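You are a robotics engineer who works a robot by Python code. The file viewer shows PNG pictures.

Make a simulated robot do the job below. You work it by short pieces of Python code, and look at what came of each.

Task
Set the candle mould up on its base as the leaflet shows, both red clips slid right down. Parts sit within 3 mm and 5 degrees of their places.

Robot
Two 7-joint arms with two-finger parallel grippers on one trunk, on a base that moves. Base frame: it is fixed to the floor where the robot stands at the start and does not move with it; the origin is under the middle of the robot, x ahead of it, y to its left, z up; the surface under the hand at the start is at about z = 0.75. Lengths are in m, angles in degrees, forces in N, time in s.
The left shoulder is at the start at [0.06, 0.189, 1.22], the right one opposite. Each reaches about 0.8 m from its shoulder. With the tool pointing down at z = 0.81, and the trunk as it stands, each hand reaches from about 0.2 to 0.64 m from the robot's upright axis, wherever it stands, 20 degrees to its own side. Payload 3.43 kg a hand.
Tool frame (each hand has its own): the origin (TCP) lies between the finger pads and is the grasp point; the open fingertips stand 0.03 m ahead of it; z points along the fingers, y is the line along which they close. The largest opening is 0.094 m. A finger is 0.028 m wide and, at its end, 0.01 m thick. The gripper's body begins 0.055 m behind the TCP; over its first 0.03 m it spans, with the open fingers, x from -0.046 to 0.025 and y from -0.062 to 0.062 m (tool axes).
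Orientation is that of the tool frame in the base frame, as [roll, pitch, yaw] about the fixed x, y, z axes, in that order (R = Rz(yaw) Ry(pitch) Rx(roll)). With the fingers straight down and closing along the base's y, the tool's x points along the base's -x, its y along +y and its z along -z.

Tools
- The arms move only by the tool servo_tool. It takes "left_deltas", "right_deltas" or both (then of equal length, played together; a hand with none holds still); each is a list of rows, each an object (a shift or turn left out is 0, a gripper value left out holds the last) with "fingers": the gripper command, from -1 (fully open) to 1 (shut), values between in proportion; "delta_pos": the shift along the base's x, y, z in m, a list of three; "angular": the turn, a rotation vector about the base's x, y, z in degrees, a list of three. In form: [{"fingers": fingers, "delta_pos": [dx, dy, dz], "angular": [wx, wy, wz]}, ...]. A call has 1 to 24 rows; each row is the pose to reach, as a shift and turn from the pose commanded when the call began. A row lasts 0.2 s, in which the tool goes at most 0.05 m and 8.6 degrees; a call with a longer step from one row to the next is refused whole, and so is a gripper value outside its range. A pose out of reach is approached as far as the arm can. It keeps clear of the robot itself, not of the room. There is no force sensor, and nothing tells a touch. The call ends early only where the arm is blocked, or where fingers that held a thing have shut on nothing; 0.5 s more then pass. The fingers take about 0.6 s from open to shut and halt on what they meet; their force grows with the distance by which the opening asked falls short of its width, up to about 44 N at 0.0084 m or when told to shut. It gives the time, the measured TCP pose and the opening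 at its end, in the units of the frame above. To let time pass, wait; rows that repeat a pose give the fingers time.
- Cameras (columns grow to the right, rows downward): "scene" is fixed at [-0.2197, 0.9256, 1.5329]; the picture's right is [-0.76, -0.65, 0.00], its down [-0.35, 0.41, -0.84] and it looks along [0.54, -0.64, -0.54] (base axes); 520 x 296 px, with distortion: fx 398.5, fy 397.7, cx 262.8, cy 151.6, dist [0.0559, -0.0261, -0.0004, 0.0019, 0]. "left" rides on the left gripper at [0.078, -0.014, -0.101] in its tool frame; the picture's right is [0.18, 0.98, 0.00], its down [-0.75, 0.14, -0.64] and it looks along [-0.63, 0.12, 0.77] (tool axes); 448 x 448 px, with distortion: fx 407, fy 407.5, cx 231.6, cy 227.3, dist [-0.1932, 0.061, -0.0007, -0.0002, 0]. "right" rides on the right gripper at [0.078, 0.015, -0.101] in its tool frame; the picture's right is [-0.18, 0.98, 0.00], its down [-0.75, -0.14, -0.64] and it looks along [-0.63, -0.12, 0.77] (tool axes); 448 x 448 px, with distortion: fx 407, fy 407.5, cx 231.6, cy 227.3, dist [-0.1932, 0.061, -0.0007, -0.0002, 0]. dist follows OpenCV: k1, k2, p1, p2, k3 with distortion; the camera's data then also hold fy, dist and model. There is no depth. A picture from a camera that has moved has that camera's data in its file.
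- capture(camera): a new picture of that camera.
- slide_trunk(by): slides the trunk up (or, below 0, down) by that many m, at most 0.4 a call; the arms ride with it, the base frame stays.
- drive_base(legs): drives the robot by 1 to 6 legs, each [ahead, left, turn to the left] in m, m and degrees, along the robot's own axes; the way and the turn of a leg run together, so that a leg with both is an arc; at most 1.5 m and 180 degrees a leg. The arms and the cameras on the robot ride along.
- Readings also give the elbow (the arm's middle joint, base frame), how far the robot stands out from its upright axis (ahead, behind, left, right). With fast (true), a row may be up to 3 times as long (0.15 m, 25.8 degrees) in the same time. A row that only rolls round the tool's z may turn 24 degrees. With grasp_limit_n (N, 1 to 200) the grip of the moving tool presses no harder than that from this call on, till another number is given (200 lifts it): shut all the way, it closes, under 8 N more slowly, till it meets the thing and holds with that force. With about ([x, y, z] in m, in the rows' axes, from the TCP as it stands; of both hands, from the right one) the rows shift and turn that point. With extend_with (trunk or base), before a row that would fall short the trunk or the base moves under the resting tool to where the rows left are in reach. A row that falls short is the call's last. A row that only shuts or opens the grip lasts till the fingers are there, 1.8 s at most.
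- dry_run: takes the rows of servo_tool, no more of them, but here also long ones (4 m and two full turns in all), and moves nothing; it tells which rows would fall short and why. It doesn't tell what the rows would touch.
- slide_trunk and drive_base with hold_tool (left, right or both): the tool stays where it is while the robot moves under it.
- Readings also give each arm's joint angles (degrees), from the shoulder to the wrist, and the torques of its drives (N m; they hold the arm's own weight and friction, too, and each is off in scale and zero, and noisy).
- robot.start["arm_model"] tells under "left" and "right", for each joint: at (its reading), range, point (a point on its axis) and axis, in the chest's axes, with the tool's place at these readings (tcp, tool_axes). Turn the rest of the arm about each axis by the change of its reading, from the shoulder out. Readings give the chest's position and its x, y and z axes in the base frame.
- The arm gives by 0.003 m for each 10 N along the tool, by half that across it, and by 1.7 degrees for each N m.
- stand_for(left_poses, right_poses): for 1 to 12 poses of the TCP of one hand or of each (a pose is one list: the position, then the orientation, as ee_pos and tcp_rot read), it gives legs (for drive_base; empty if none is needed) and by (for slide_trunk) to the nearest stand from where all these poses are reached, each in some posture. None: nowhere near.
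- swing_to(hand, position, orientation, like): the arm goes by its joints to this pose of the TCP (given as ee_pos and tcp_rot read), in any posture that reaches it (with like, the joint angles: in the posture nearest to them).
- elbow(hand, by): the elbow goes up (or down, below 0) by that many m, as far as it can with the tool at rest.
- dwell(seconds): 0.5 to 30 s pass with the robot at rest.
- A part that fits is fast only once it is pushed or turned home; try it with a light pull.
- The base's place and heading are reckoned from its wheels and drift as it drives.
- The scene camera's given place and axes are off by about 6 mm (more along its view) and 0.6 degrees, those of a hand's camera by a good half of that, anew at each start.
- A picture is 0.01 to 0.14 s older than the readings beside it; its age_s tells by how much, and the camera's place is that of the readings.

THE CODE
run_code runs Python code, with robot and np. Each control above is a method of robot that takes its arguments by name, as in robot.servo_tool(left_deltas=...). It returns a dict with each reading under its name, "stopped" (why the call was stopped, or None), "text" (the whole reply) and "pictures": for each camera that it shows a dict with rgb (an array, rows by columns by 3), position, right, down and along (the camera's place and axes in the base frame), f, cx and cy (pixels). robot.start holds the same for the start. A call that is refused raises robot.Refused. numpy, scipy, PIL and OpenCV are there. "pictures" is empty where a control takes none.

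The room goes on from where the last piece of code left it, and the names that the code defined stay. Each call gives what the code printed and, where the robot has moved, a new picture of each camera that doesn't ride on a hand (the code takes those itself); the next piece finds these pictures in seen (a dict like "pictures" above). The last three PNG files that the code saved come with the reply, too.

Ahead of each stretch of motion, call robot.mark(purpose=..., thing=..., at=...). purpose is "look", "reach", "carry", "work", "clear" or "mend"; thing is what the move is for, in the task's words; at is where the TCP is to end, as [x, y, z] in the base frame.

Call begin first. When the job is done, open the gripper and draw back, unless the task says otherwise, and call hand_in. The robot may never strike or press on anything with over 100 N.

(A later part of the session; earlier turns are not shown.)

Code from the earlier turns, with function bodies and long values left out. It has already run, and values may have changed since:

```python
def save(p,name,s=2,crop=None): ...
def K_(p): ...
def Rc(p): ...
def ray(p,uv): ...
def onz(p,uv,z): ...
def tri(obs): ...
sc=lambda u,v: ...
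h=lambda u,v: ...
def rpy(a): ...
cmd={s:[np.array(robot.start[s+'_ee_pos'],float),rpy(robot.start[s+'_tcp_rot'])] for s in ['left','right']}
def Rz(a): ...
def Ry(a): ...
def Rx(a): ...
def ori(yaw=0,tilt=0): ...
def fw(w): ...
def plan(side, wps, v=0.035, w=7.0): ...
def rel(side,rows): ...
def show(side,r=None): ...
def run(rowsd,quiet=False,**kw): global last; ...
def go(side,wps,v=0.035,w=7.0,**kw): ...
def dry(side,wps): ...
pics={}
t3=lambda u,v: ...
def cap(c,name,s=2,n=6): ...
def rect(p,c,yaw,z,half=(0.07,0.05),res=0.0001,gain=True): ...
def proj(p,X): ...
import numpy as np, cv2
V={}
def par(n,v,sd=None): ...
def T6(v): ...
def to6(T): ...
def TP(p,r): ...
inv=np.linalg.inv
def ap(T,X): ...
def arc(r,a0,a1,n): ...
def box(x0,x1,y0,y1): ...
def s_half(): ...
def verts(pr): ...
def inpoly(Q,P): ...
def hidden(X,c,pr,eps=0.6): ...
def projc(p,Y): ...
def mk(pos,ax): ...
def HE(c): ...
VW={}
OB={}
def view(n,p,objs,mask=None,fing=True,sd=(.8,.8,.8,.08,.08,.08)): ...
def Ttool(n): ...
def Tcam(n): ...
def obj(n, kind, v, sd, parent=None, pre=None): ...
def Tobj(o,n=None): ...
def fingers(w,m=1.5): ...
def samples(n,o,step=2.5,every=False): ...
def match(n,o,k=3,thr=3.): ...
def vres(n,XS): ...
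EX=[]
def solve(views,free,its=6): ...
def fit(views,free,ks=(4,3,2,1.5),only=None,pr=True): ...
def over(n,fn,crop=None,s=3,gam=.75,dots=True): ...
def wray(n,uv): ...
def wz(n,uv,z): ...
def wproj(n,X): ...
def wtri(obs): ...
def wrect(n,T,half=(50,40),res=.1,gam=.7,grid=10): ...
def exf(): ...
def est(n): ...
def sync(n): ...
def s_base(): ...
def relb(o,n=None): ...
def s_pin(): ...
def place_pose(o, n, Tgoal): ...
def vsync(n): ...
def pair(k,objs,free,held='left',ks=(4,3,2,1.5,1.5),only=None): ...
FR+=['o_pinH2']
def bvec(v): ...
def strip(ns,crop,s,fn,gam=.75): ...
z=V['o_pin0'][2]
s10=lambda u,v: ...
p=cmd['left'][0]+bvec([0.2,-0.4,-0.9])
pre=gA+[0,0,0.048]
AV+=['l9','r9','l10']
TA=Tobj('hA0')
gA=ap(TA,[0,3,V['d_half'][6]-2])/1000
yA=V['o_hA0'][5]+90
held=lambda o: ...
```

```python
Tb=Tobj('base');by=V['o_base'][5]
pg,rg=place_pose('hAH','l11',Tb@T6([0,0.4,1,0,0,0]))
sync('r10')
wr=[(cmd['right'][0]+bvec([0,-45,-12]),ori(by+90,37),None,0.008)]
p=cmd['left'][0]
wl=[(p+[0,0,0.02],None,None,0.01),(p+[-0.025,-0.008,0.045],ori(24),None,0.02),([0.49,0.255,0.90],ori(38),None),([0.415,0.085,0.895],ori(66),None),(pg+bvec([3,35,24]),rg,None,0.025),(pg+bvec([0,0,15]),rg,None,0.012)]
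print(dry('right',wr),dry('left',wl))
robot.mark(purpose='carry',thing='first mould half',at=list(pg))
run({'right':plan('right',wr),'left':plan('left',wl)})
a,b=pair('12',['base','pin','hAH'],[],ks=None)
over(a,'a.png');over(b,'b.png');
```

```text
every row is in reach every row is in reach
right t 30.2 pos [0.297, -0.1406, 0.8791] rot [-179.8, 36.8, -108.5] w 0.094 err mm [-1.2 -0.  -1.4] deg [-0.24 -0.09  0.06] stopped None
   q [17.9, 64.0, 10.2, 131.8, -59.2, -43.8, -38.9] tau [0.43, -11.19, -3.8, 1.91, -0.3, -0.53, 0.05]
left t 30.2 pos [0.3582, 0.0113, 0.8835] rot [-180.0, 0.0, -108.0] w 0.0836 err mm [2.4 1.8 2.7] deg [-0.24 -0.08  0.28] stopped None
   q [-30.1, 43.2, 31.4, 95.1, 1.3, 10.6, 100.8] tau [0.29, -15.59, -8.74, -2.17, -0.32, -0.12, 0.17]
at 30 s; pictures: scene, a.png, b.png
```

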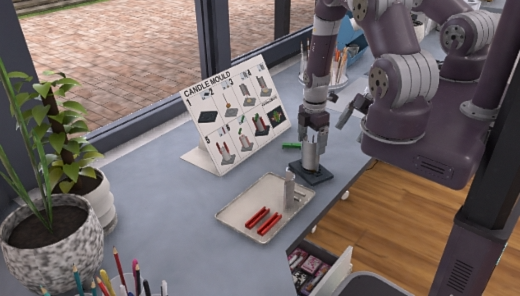

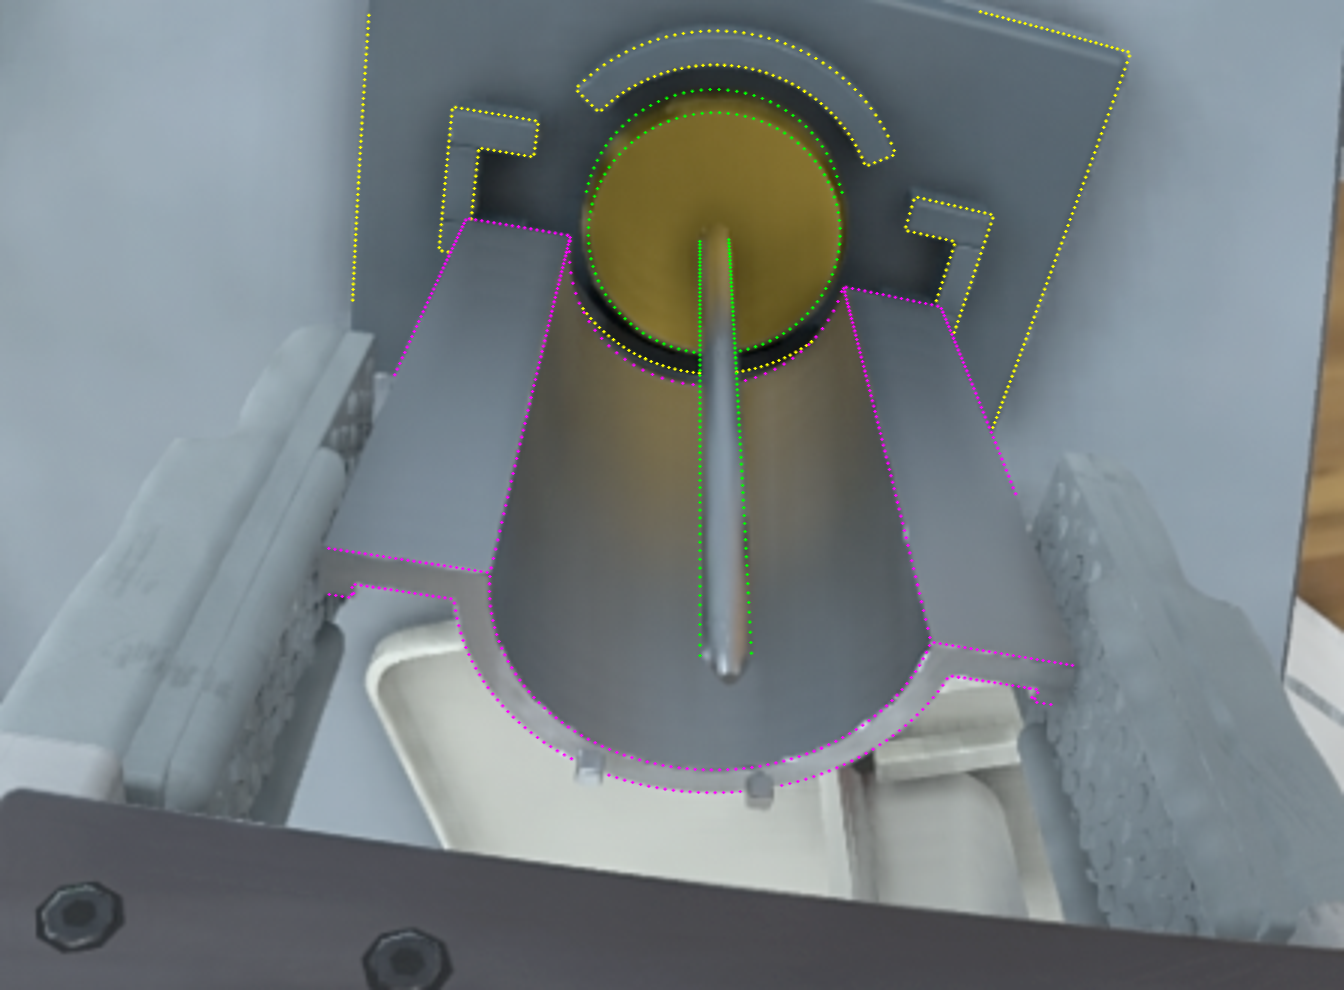

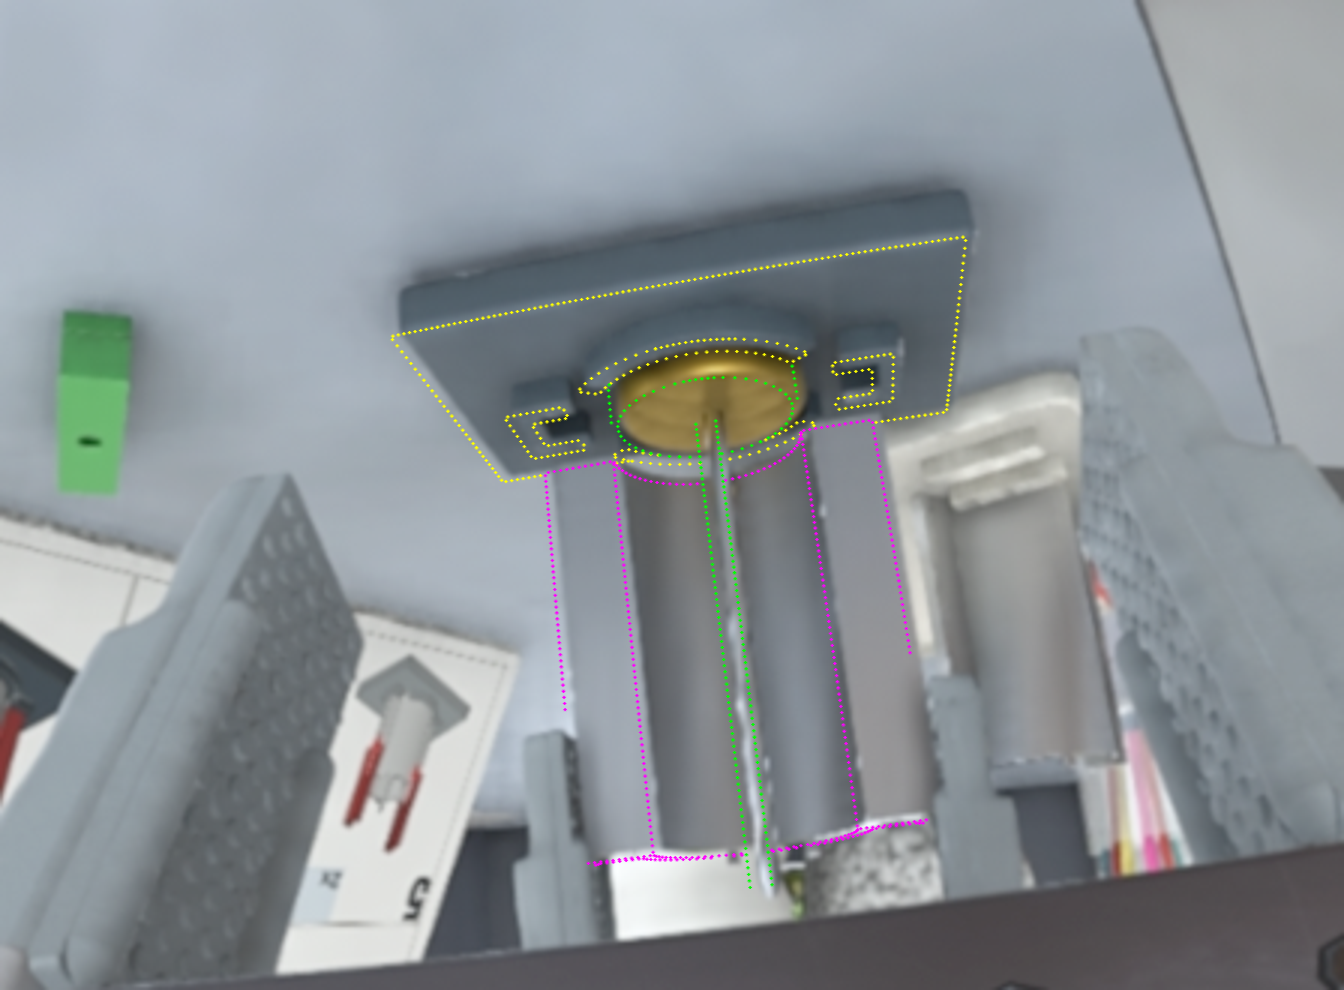

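```python
fit([a,b],['v_'+a,'v_'+b],(5,4,3,2),pr=False)
AV+=['l11','l12','r12','r10'];FR+=['o_hAH','o_pin']
EX.append(lambda:(V['d_half'][2]-41.95)/.05)
e=fit(AV,FR+['v_'+n for n in AV],(1.5,1.5),pr=False)
for k in ['he_left','he_right','o_base','d_half','o_hA0','d_base','d_pin','o_pin','v_l12','v_r12']: print(k,V[k])
print(to6(held('hAH')));print(relb('hAH',a))
over(a,'a.png',(130,0,360,150),6);over(b,'b.png',(150,80,320,310),5);
```

```text
he_left [-1.2684  1.8254 -5.2039 -0.1848 -0.1346 -0.0148]
he_right [ 0.1643 -0.727  -0.6694 -0.2134  0.1389 -0.025 ]
o_base [354.4768   5.8019 766.4313   0.       0.     -18.6755]
d_half [ 24.0176  27.8175  41.942    4.057    3.6139   5.9445 100.0439   0.001 ]
o_hA0 [566.454  304.5966 751.8237   0.       0.     -70.2793]
d_base [65.5615 44.9147 15.     28.6084 34.1835  8.8411 35.1569 33.3726 42.9937 48.183   6.7993 13.1227]
d_pin [ 23.6863  10.9768   2.4882 128.      22.2244]
o_pin [-0.1938  0.234   1.3486  0.      0.      0.    ]
v_l12 [ 0.0639  0.1522  0.5729  0.0433 -0.0361  0.0374]
v_r12 [-0.8774 -1.7679 -0.4646  0.0088 -0.0071  0.0397]
[  4.114   -0.272   97.7273 179.8056   0.1632 -89.5987]
[ 0.6111  2.3767 18.1395 -0.1053 -0.1846  0.1554]
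at 30 s; pictures: a.png, b.png
```

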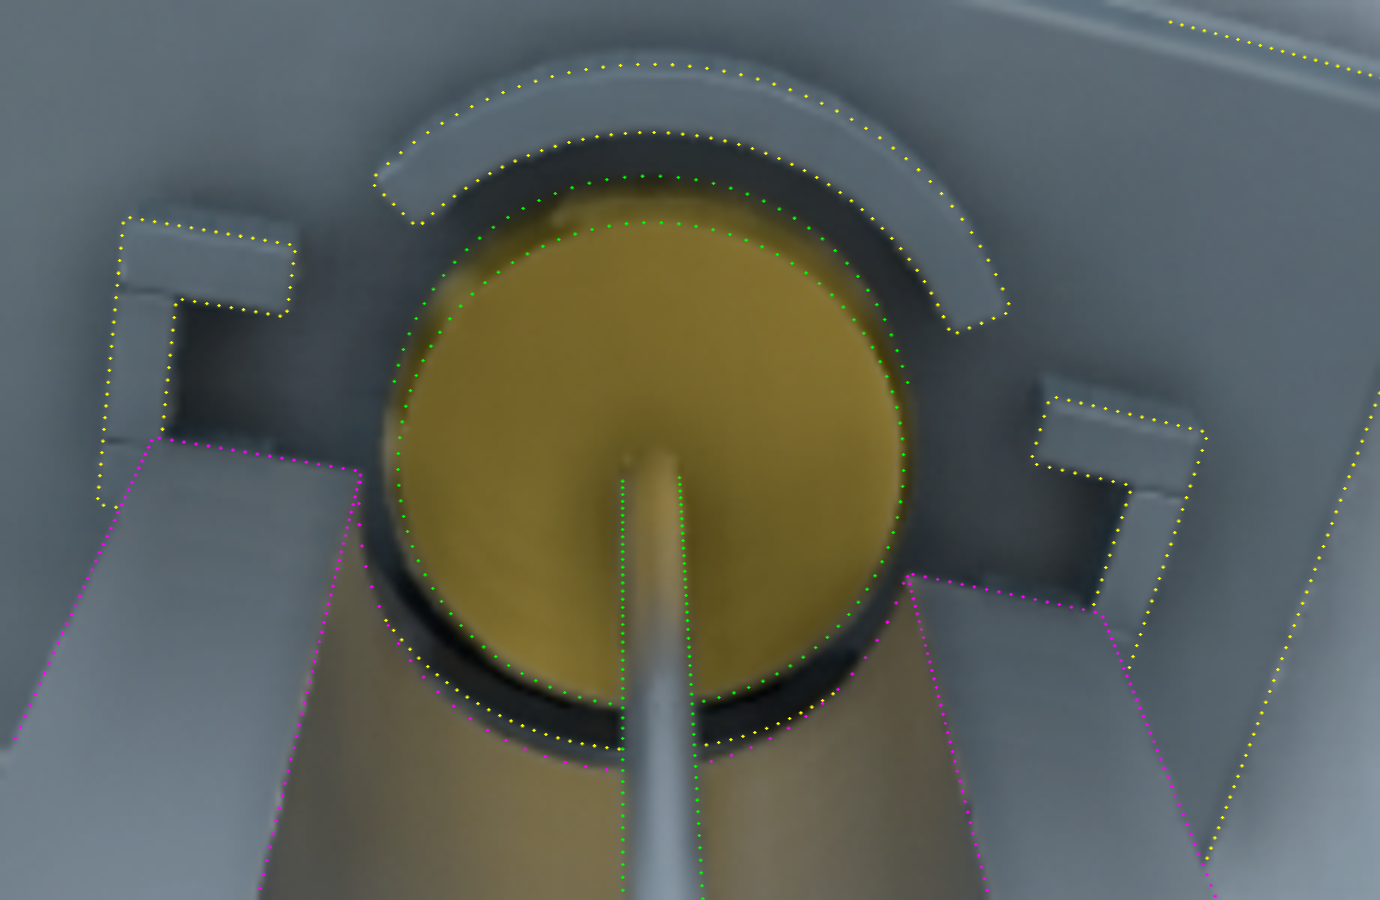

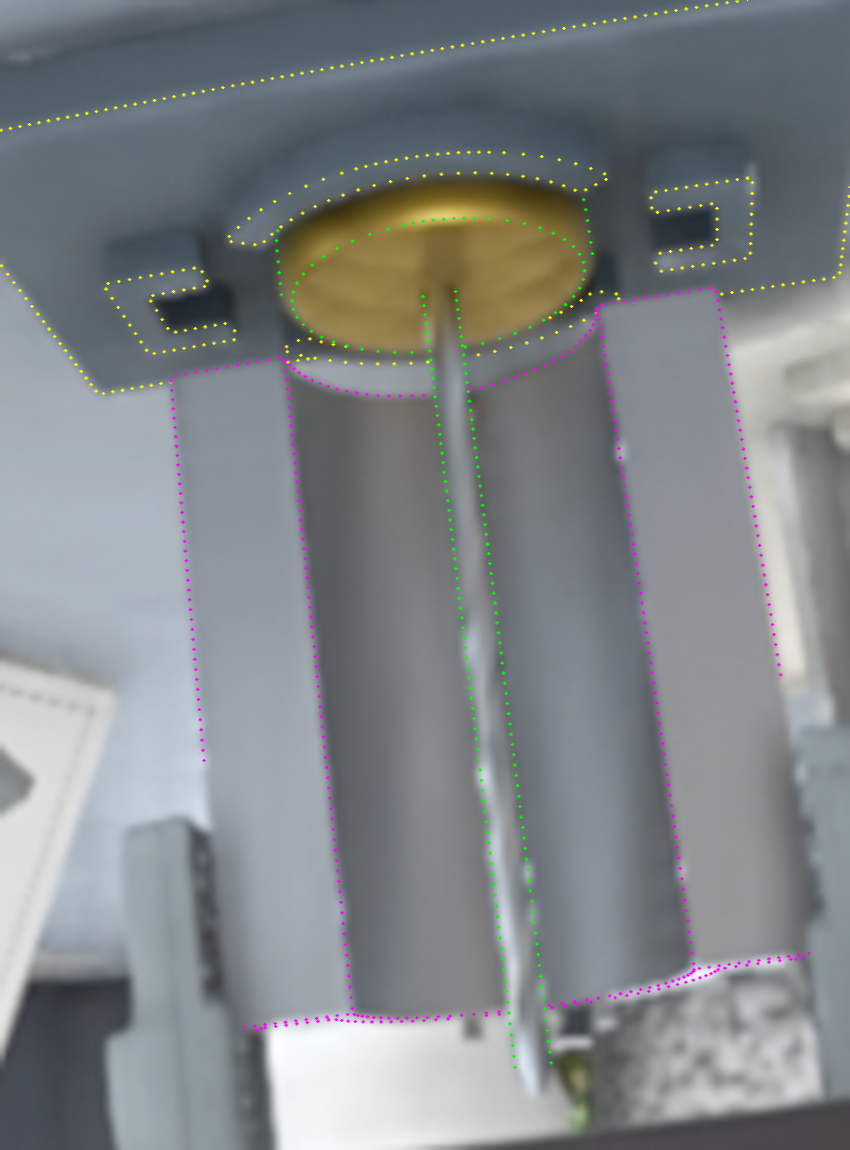

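```python
vsync(a)
def nudge(side,steps,**kw):
    p=cmd[side][0]; return go(side,[(p+bvec(s),None,None) for s in steps],**kw)
nudge('left',[(-0.6,-1.9,-2.5),(-0.7,-2.1,-5),(-0.7,-2.1,-7.6)])
a,b=pair('13',['base','pin','hAH'],[])
fit([a,b],['v_'+a,'v_'+b,'o_pin','o_hAH'],(1.5,));print(to6(held('hAH')));print(relb('hAH',a))
strip([a],(130,0,360,150),5,'a.png')
```

```text
left t 31.0 pos [0.3557, 0.0082, 0.874] rot [-180.0, 0.0, -108.0] w 0.0836 err mm [ 0.3 -1.8 -0.7] deg [-0.08  0.05  0.12] stopped None
   q [-30.5, 44.8, 31.6, 94.0, 1.4, 10.0, 101.0] tau [0.67, -16.75, -8.46, -1.71, -0.35, -0.23, 0.18]
v_l13 [-1.57  0.42  1.14  0.03 -0.1   0.05] +- [0.13 0.06 0.11 0.04 0.07 0.06]
v_r13 [-1.   -1.69 -0.28  0.02 -0.03  0.03] +- [0.2  0.21 0.26 0.06 0.07 0.06]
v_l13 [-1.56  0.34  1.14  0.   -0.08  0.07] +- [0.14 0.09 0.12 0.04 0.07 0.06]
v_r13 [-1.04 -1.74 -0.22  0.01 -0.02  0.04] +- [0.21 0.22 0.27 0.06 0.07 0.06]
o_pin [-0.09  0.09  1.27  0.    0.    0.  ] +- [0.07 0.12 0.21 0.   0.   0.  ]
o_hAH [-0.56  1.11  0.18 -0.1   0.03 -0.16] +- [0.06 0.08 0.09 0.06 0.05 0.08]
[  4.0526  -0.2159  97.8299 179.7746   0.1362 -89.6207]
[ 0.0333  0.3599  9.2011 -0.0715 -0.0815  0.1858]
at 31 s; pictures: scene, a.png
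```

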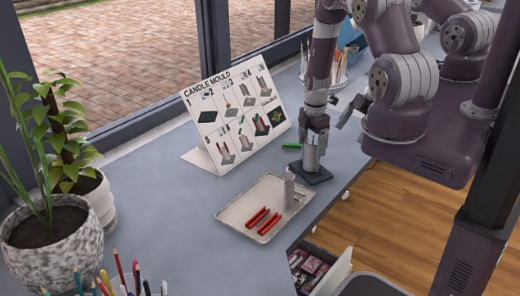

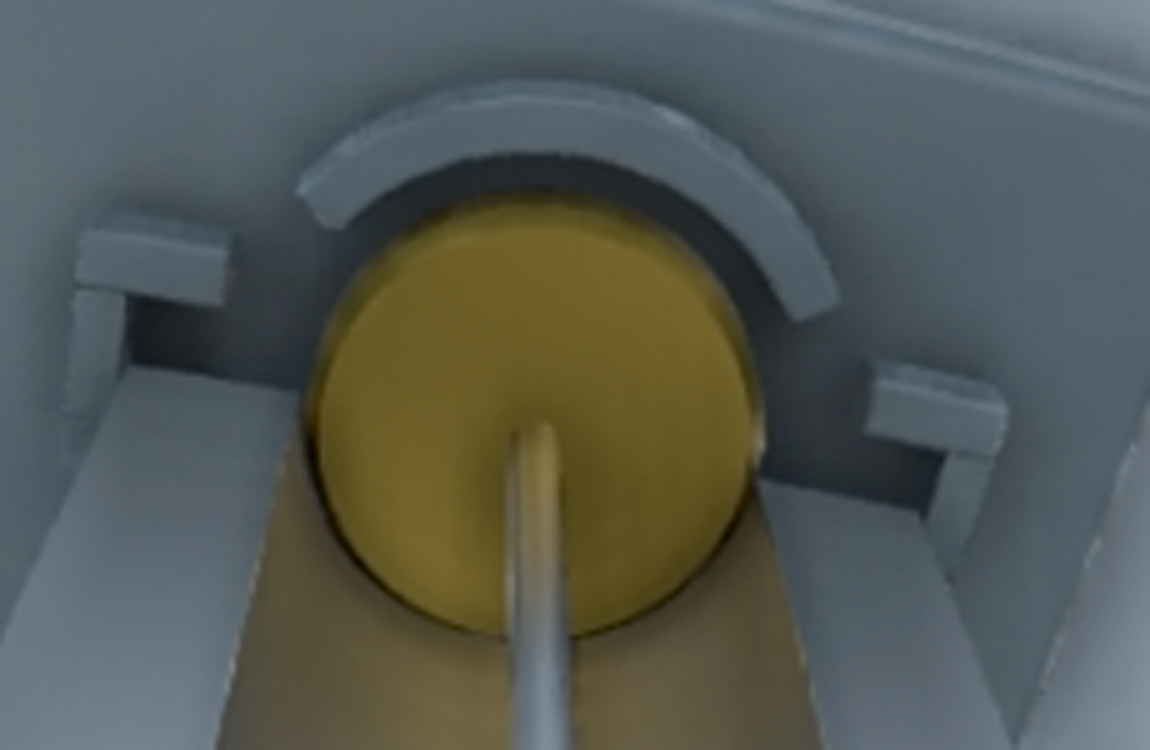

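```python
nudge('left',[(0,-0.05,-2.5),(0,0,-5.5),(0,0.1,-8.4)])
a,b=pair('14',['base','pin','hAH'],[])
fit([a,b],['v_'+a,'v_'+b,'o_pin','o_hAH'],(2,1.5,));print(to6(held('hAH')));print(relb('hAH',a))
strip([a],(130,0,360,150),5,'a.png')
```

```text
left t 31.9 pos [0.3557, 0.0096, 0.8665] rot [-180.0, 0.1, -108.0] w 0.0836 err mm [ 0.2 -0.4  0.2] deg [0.02 0.02 0.12] stopped None
   q [-30.6, 46.0, 31.9, 93.2, 1.0, 9.3, 101.6] tau [-0.06, -15.68, -7.32, -1.07, -0.06, -0.27, -0.01]
v_l14 [-1.06  0.84  0.8  -0.11 -0.07  0.11] +- [0.12 0.04 0.11 0.03 0.07 0.06]
v_r14 [-0.95 -1.87 -0.34 -0.01 -0.    0.08] +- [0.2  0.21 0.27 0.06 0.07 0.06]
v_l14 [-1.02  0.98  0.8  -0.06 -0.08  0.11] +- [0.13 0.08 0.12 0.04 0.07 0.06]
v_r14 [-0.95 -1.73 -0.41  0.    0.01  0.06] +- [0.21 0.22 0.28 0.06 0.07 0.06]
o_pin [-0.26  0.16  1.    0.    0.    0.  ] +- [0.07 0.13 0.21 0.   0.   0.  ]
o_hAH [-0.6   1.23  0.15 -0.03  0.05 -0.13] +- [0.06 0.09 0.1  0.07 0.05 0.08]
[  3.9338  -0.1831  97.8555 179.8472   0.1168 -89.6528]
[-0.8888  0.4243  1.4546 -0.0444 -0.0605  0.2757]
at 32 s; pictures: scene, a.png
```

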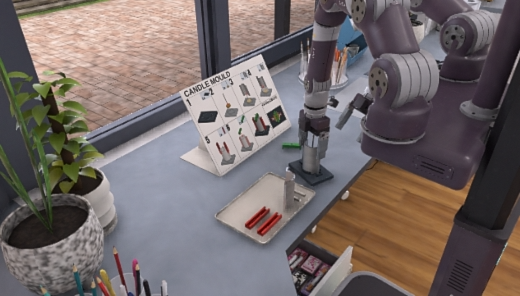

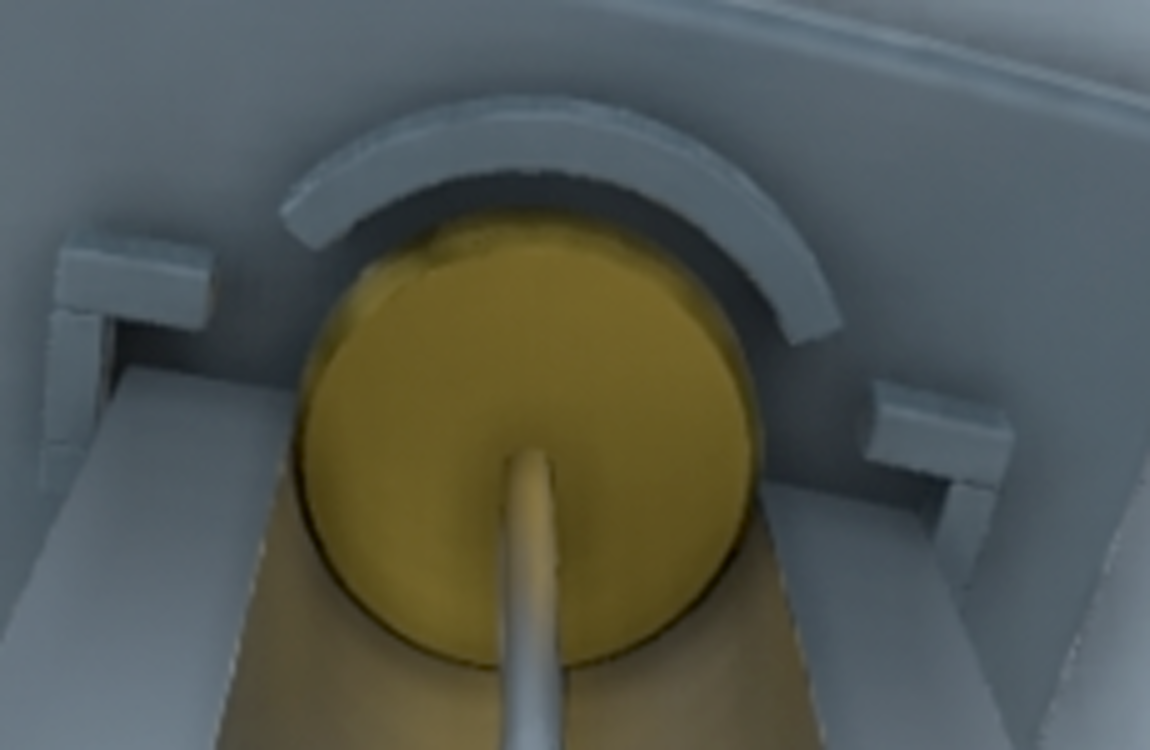

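```python
nudge('left',[(0.7,0,0.3),(0.7,0,0)],quiet=True)
p=cmd['left'][0]
robot.mark(purpose='clear',thing='first mould half',at=list(p+[0,0,0.07]))
go('left',[(p,None,-1)],quiet=True)
obj('hA','half',[-0.3,0.4,1.2,0,0,0.2],[3,3,2,.2,.2,3],'base')
a,b=pair('15',['base','pin','hA'],['o_hA','o_pin'])
TB=Tobj('hB0');gB=ap(TB,[0,3,98])/1000;yB=V['o_hB0'][5]-90
robot.mark(purpose='reach',thing='second mould half',at=list(gB))
pre=gB+[0,0,0.052]
go('left',[(p+[0,0,0.04],None,None,0.014),(p+[0,0.004,0.072],None,None),(p+[-0.005,0.04,0.078],ori(66),None),(pre+[0.002,-0.015,0.014],ori(yB),None,0.03),(pre,None,None,0.012)])
view('l16',cap('left','l16',0),['hB0']);view('r16',cap('right','r16',0),['base','pin','hA'])
over('l16','a.png');over('r16','b.png',s=2);
```

```text
v_l15 [-0.51  0.1   0.03 -0.03 -0.09  0.08] +- [0.12 0.08 0.11 0.04 0.07 0.05]
v_r15 [-0.76 -0.17 -0.39 -0.04  0.03  0.05] +- [0.21 0.22 0.27 0.06 0.07 0.06]
o_hA [-0.46  0.24  1.36 -0.02  0.02  0.13] +- [0.07 0.09 0.12 0.08 0.05 0.09]
o_pin [-0.2   0.09  1.11  0.    0.    0.  ] +- [0.07 0.12 0.22 0.   0.   0.  ]
left t 37.0 pos [0.3208, 0.1855, 0.9045] rot [179.7, 0.2, -146.9] w 0.0943 err mm [-0.7 -1.9  0.9] deg [ 0.36 -0.    0.1 ] stopped None
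   q [-0.9, 26.5, 47.4, 105.6, -15.3, 1.1, 49.3] tau [-0.15, -12.32, -6.9, -1.24, -0.24, -0.11, 0.18]
at 37 s; pictures: scene, a.png, b.png
```

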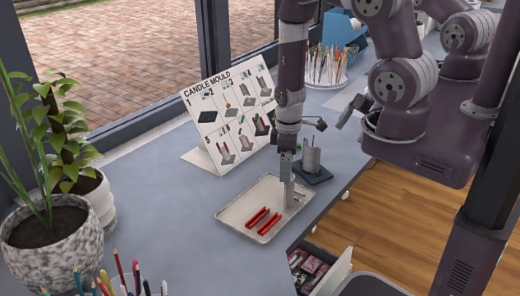

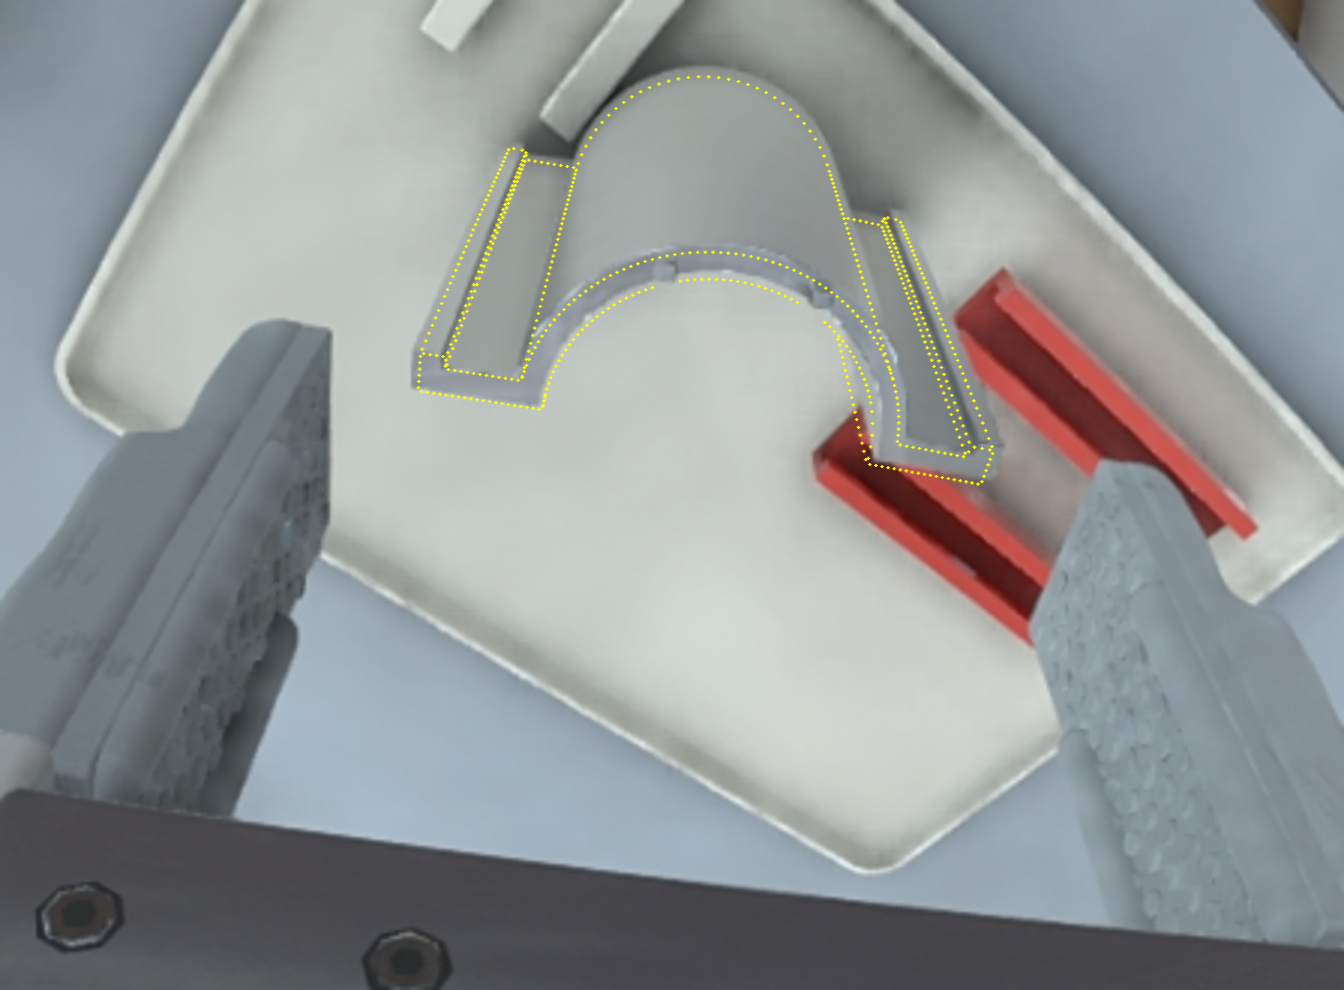

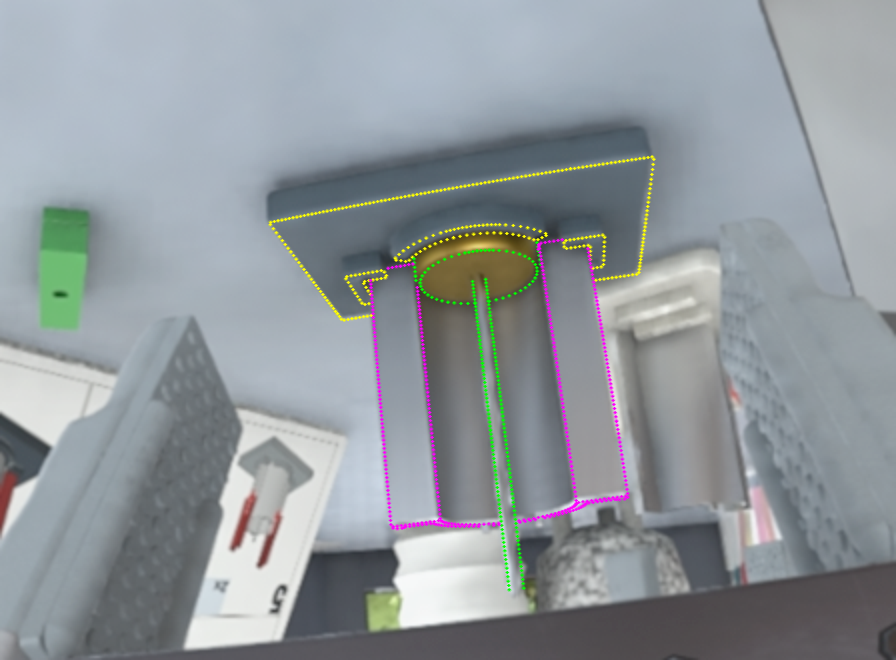

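```python
VW['l16']['pts']=[('hB0',[-42,0,100],t3(412,386),.5),('hB0',[42,0,100],t3(993,479),.5),('hB0',[0,27.8,0],t3(712,66),1)]
solve(['l16'],['o_hB0']);VW['l16']['pts']=[]
fit(['l16'],['o_hB0','v_l16'],(2,1.5,1.5))
print(to6(inv(Ttool('l16'))@Tobj('hB0')@T6([0,0,100,0,0,0])))
over('l16','a.png',(130,10,350,170),6);strip(['l16'],(260,80,430,220),8,'b.png',0.6)
```

```text
o_hB0 [321.64 187.32 757.95   0.     0.   123.36] +- [0.8  0.8  0.79 0.   0.   0.12]
v_l16 [-0.05  0.15  0.31 -0.05 -0.05 -0.  ] +- [0.8  0.8  0.77 0.04 0.05 0.08]
[  -1.7988    0.6549   46.284  -179.7708   -0.3767   89.7707]
at 37 s; pictures: a.png, b.png
```

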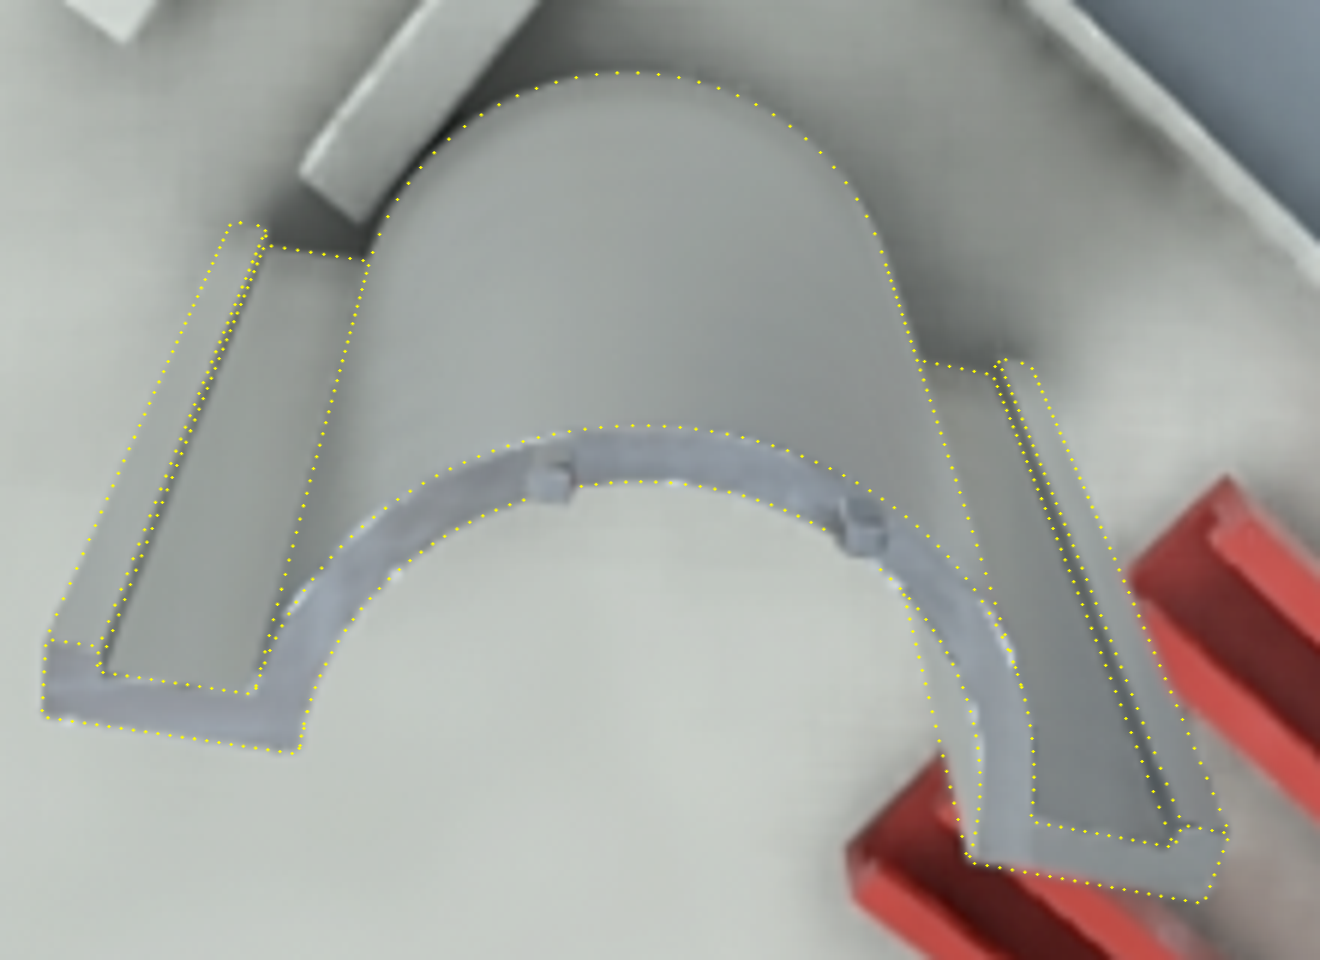

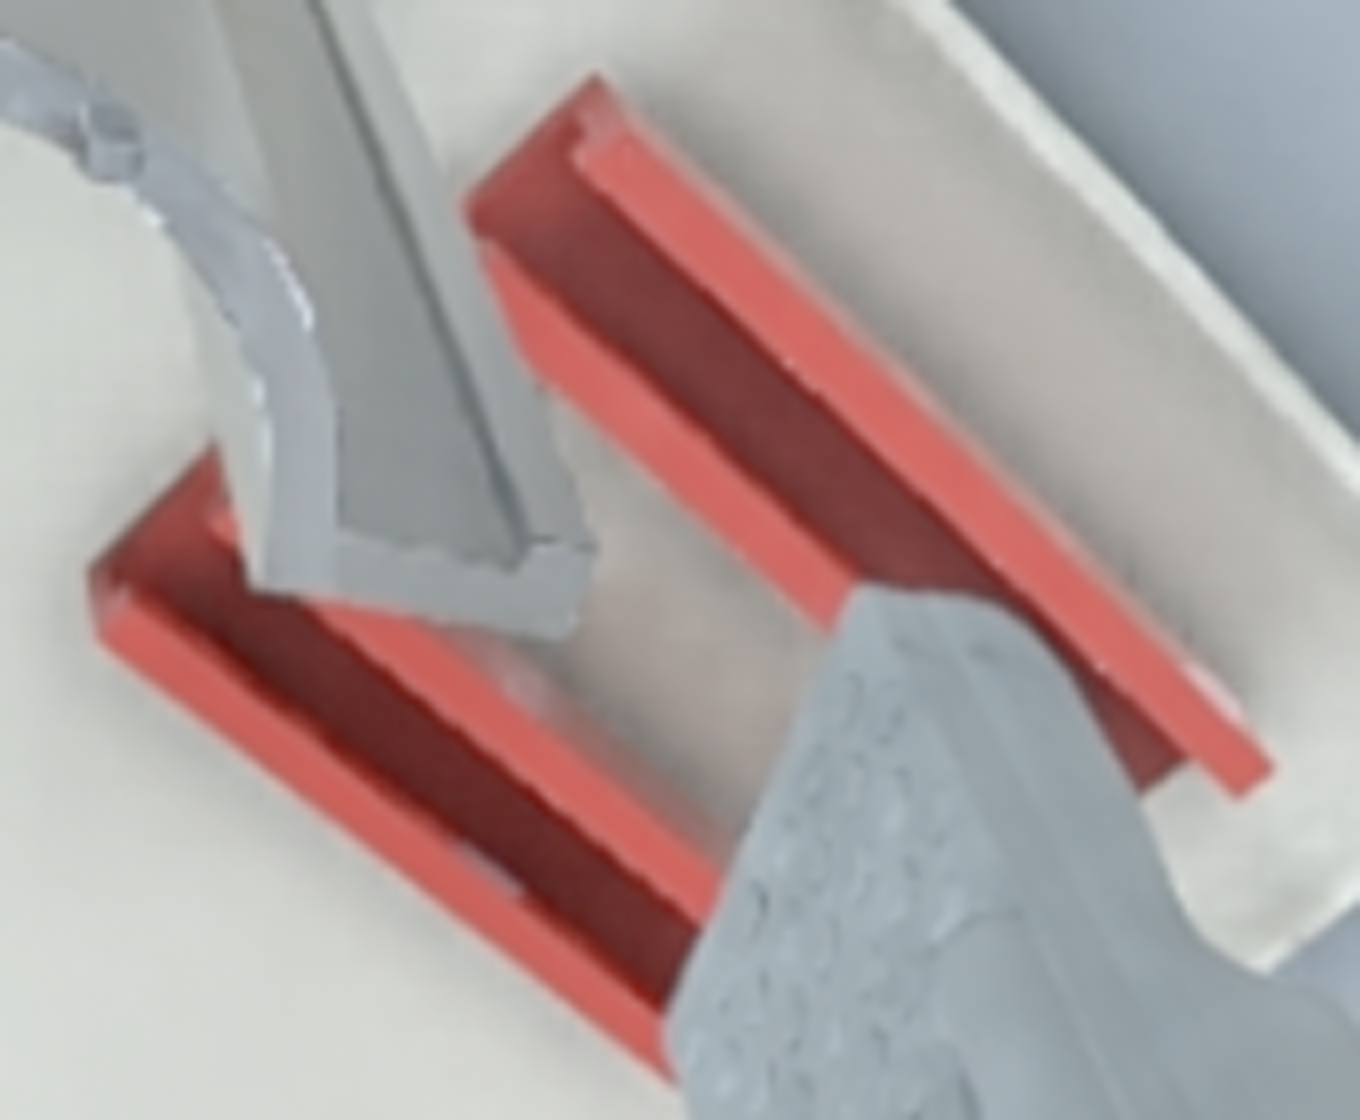

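```python
def toolray(n,uv):
    o,d=wray(n,uv);Ti=inv(Ttool(n));return ap(Ti,o),Ti[:3,:3]@d
for nm,uv,x in [('L near rail',(285,447),12),('L far rail',(296,622),-12),('R near rail',(1138,587),12),('R far rail',(1068,730),-12),('R far rail b',(1059,745),-12),('R far corner',(1031,625),-13.6),('L step',(180,430),13.6)]:
    o,d=toolray('l16',t3(*uv));print(nm,o+d*(x-o[0])/d[0])
strip(['l11'],(325,140,420,310),7,'a.png',.7);strip(['r14'],(165,200,345,315),8,'b.png',.7)
```

```text
L near rail [ 12.     -46.9616   3.1534]
L far rail [-12.     -46.4821   4.3457]
R near rail [12.     46.8572  2.7286]
R far rail [-12.      48.4535   5.1884]
R far rail b [-12.      46.4682   2.0458]
R far corner [-13.6     49.3087  29.1183]
L step [ 13.6    -57.3566   0.9889]
at 37 s; pictures: a.png, b.png
```

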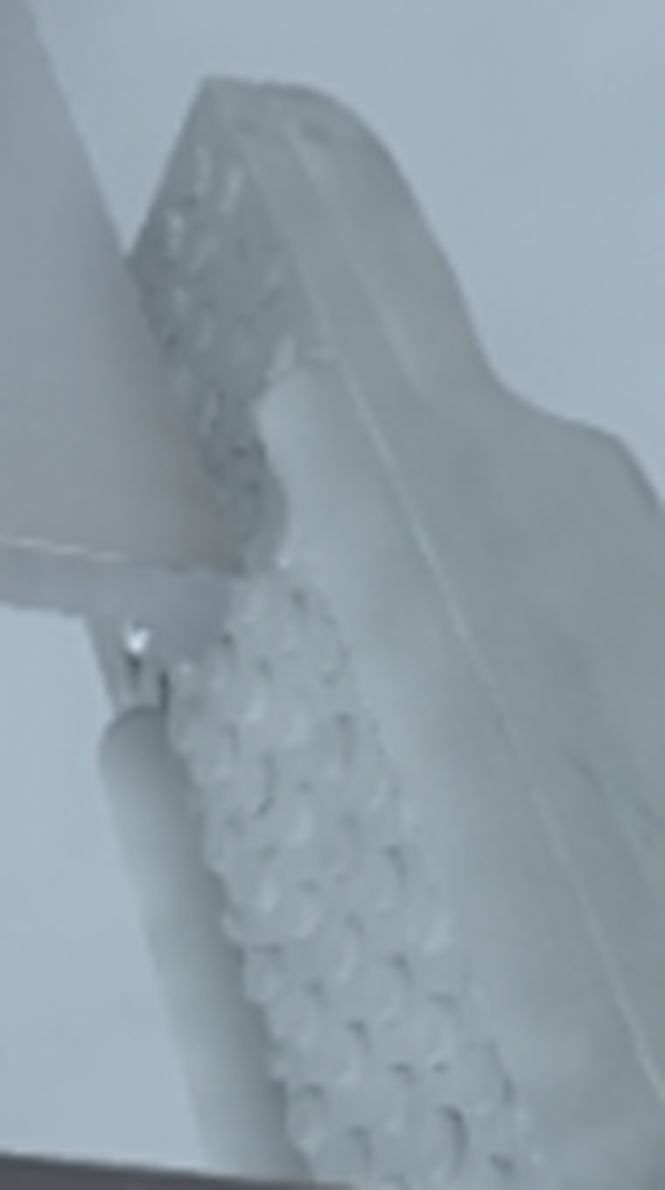

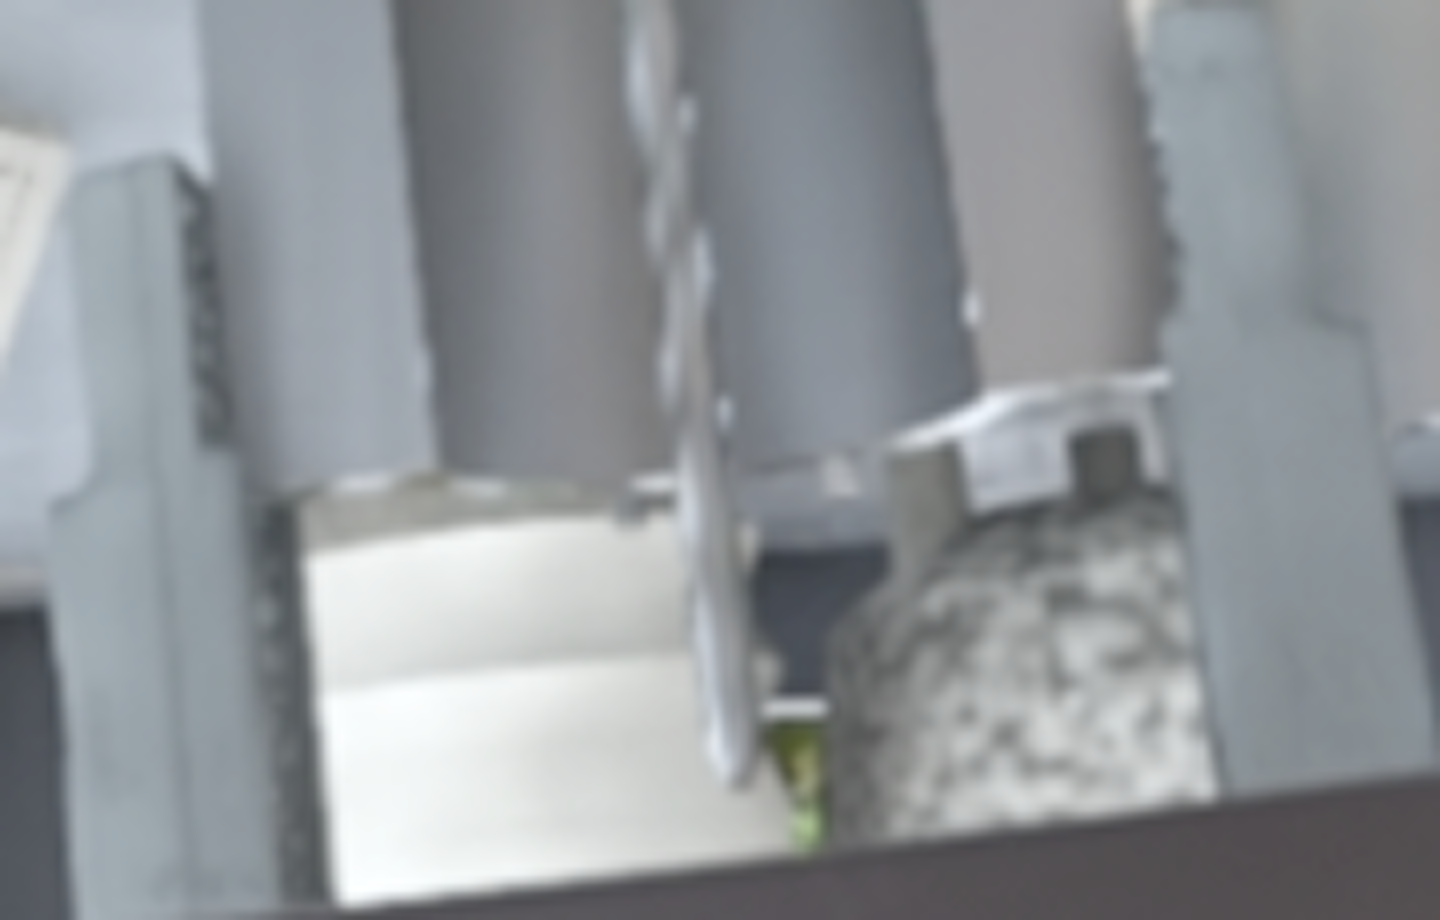

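```python
vsync('l16')
TB=Tobj('hB0');gB=ap(TB,[0,13.5,90])/1000;yB=V['o_hB0'][5]-90
robot.mark(purpose='reach',thing='second mould half',at=list(gB))
go('left',[(gB+[0,0,0.042],ori(yB),None,0.01),(gB,None,None,0.012)])
view('l17',cap('left','l17',0),['hB0'])
fit(['l17'],['v_l17'],(5,4,3,2,1.5,1.5))
print(to6(inv(Ttool('l17'))@Tobj('hB0')@T6([0,0,90,0,0,0])))
over('l17','a.png');
```

```text
left t 38.7 pos [0.3112, 0.18, 0.8479] rot [-179.8, -0.3, -146.8] w 0.0943 err mm [ 0.8  0.1 -0. ] deg [-0.33  0.14 -0.16] stopped None
   q [-1.5, 29.2, 62.8, 89.9, -13.1, -1.4, 47.8] tau [0.8, -12.94, -6.51, -1.06, -0.19, -0.22, 0.07]
v_l17 [ 1.07 -0.07 -0.7  -0.09 -0.06 -0.  ] +- [0.06 0.03 0.08 0.03 0.04 0.06]
[-13.0502  -0.15    -0.217  179.7707   0.0442  89.694 ]
at 39 s; pictures: scene, a.png
```

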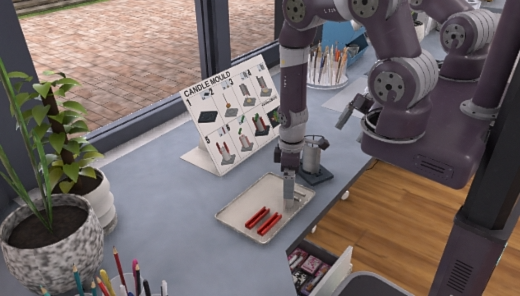

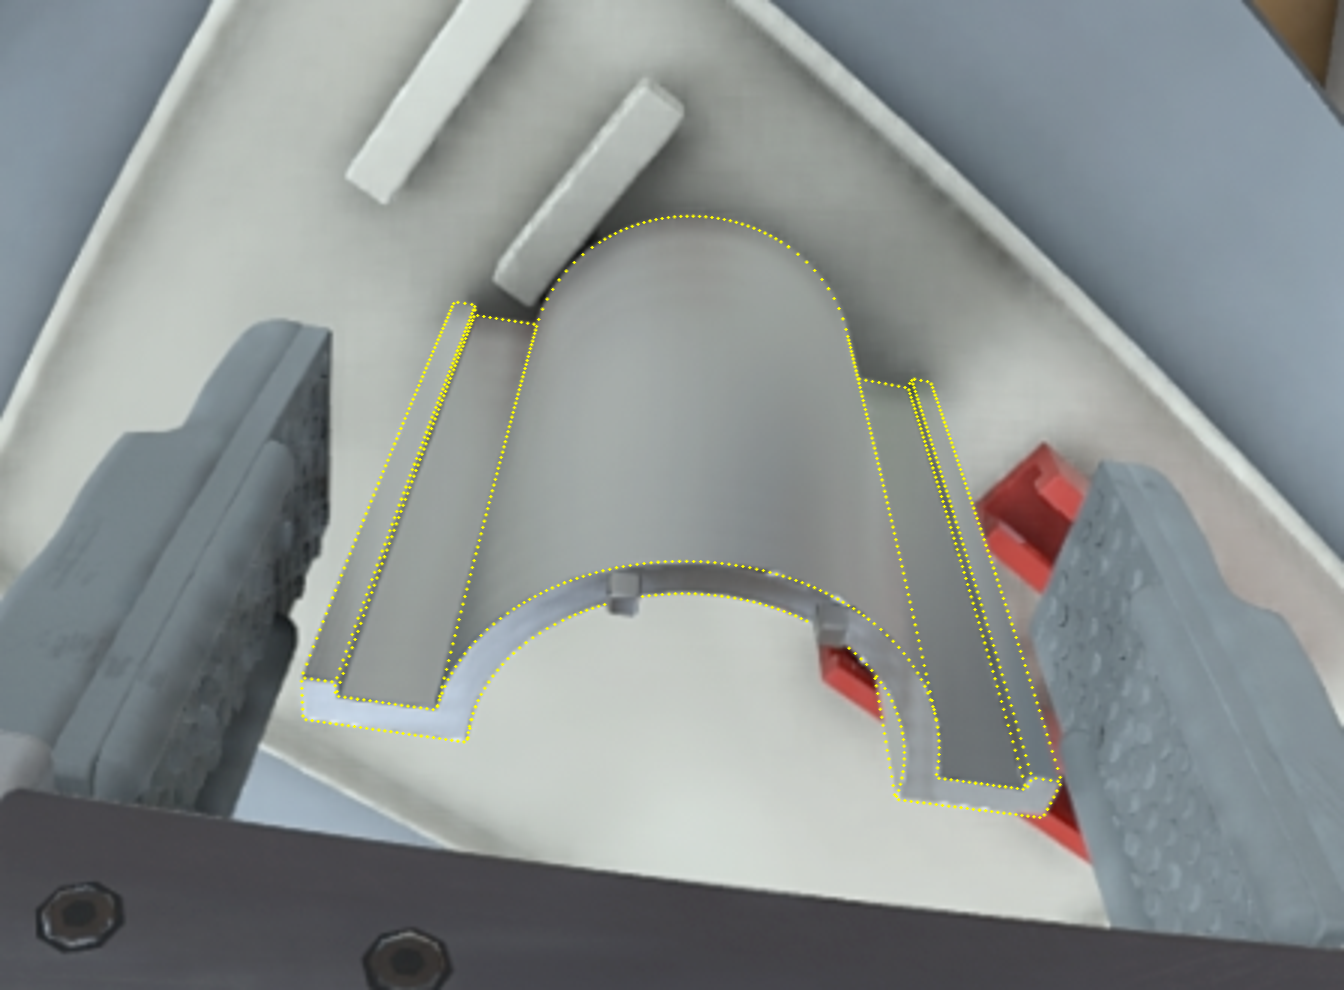

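```python
go('left',[(None,None,1.0)])
view('l18',cap('left','l18',0),[])
obj('hBH','half',np.zeros(6),[2,2,2,1,1,2],'left',inv(Ttool('l17'))@TB);VW['l18']['objs']=['hBH']
fit(['l18'],['o_hBH'],(4,3,2,1.5))
print(to6(held('hBH')))
over('l18','a.png');
```

```text
left t 40.1 pos [0.311, 0.1801, 0.8477] rot [-179.9, -0.2, -146.5] w 0.0872 err mm [ 0.6  0.2 -0.2] deg [-0.19  0.11  0.14] stopped None
   q [-1.6, 28.3, 64.4, 88.8, -12.1, -0.9, 47.1] tau [0.45, -12.84, -6.56, -0.87, -0.21, -0.16, 0.09]
o_hBH [-0.02  0.57  0.06  0.18  0.16  0.19] +- [0.05 0.07 0.1  0.05 0.03 0.08]
[-12.844   -0.0984  89.7255 179.9504  -0.112   89.5079]
at 40 s; pictures: scene, a.png
```

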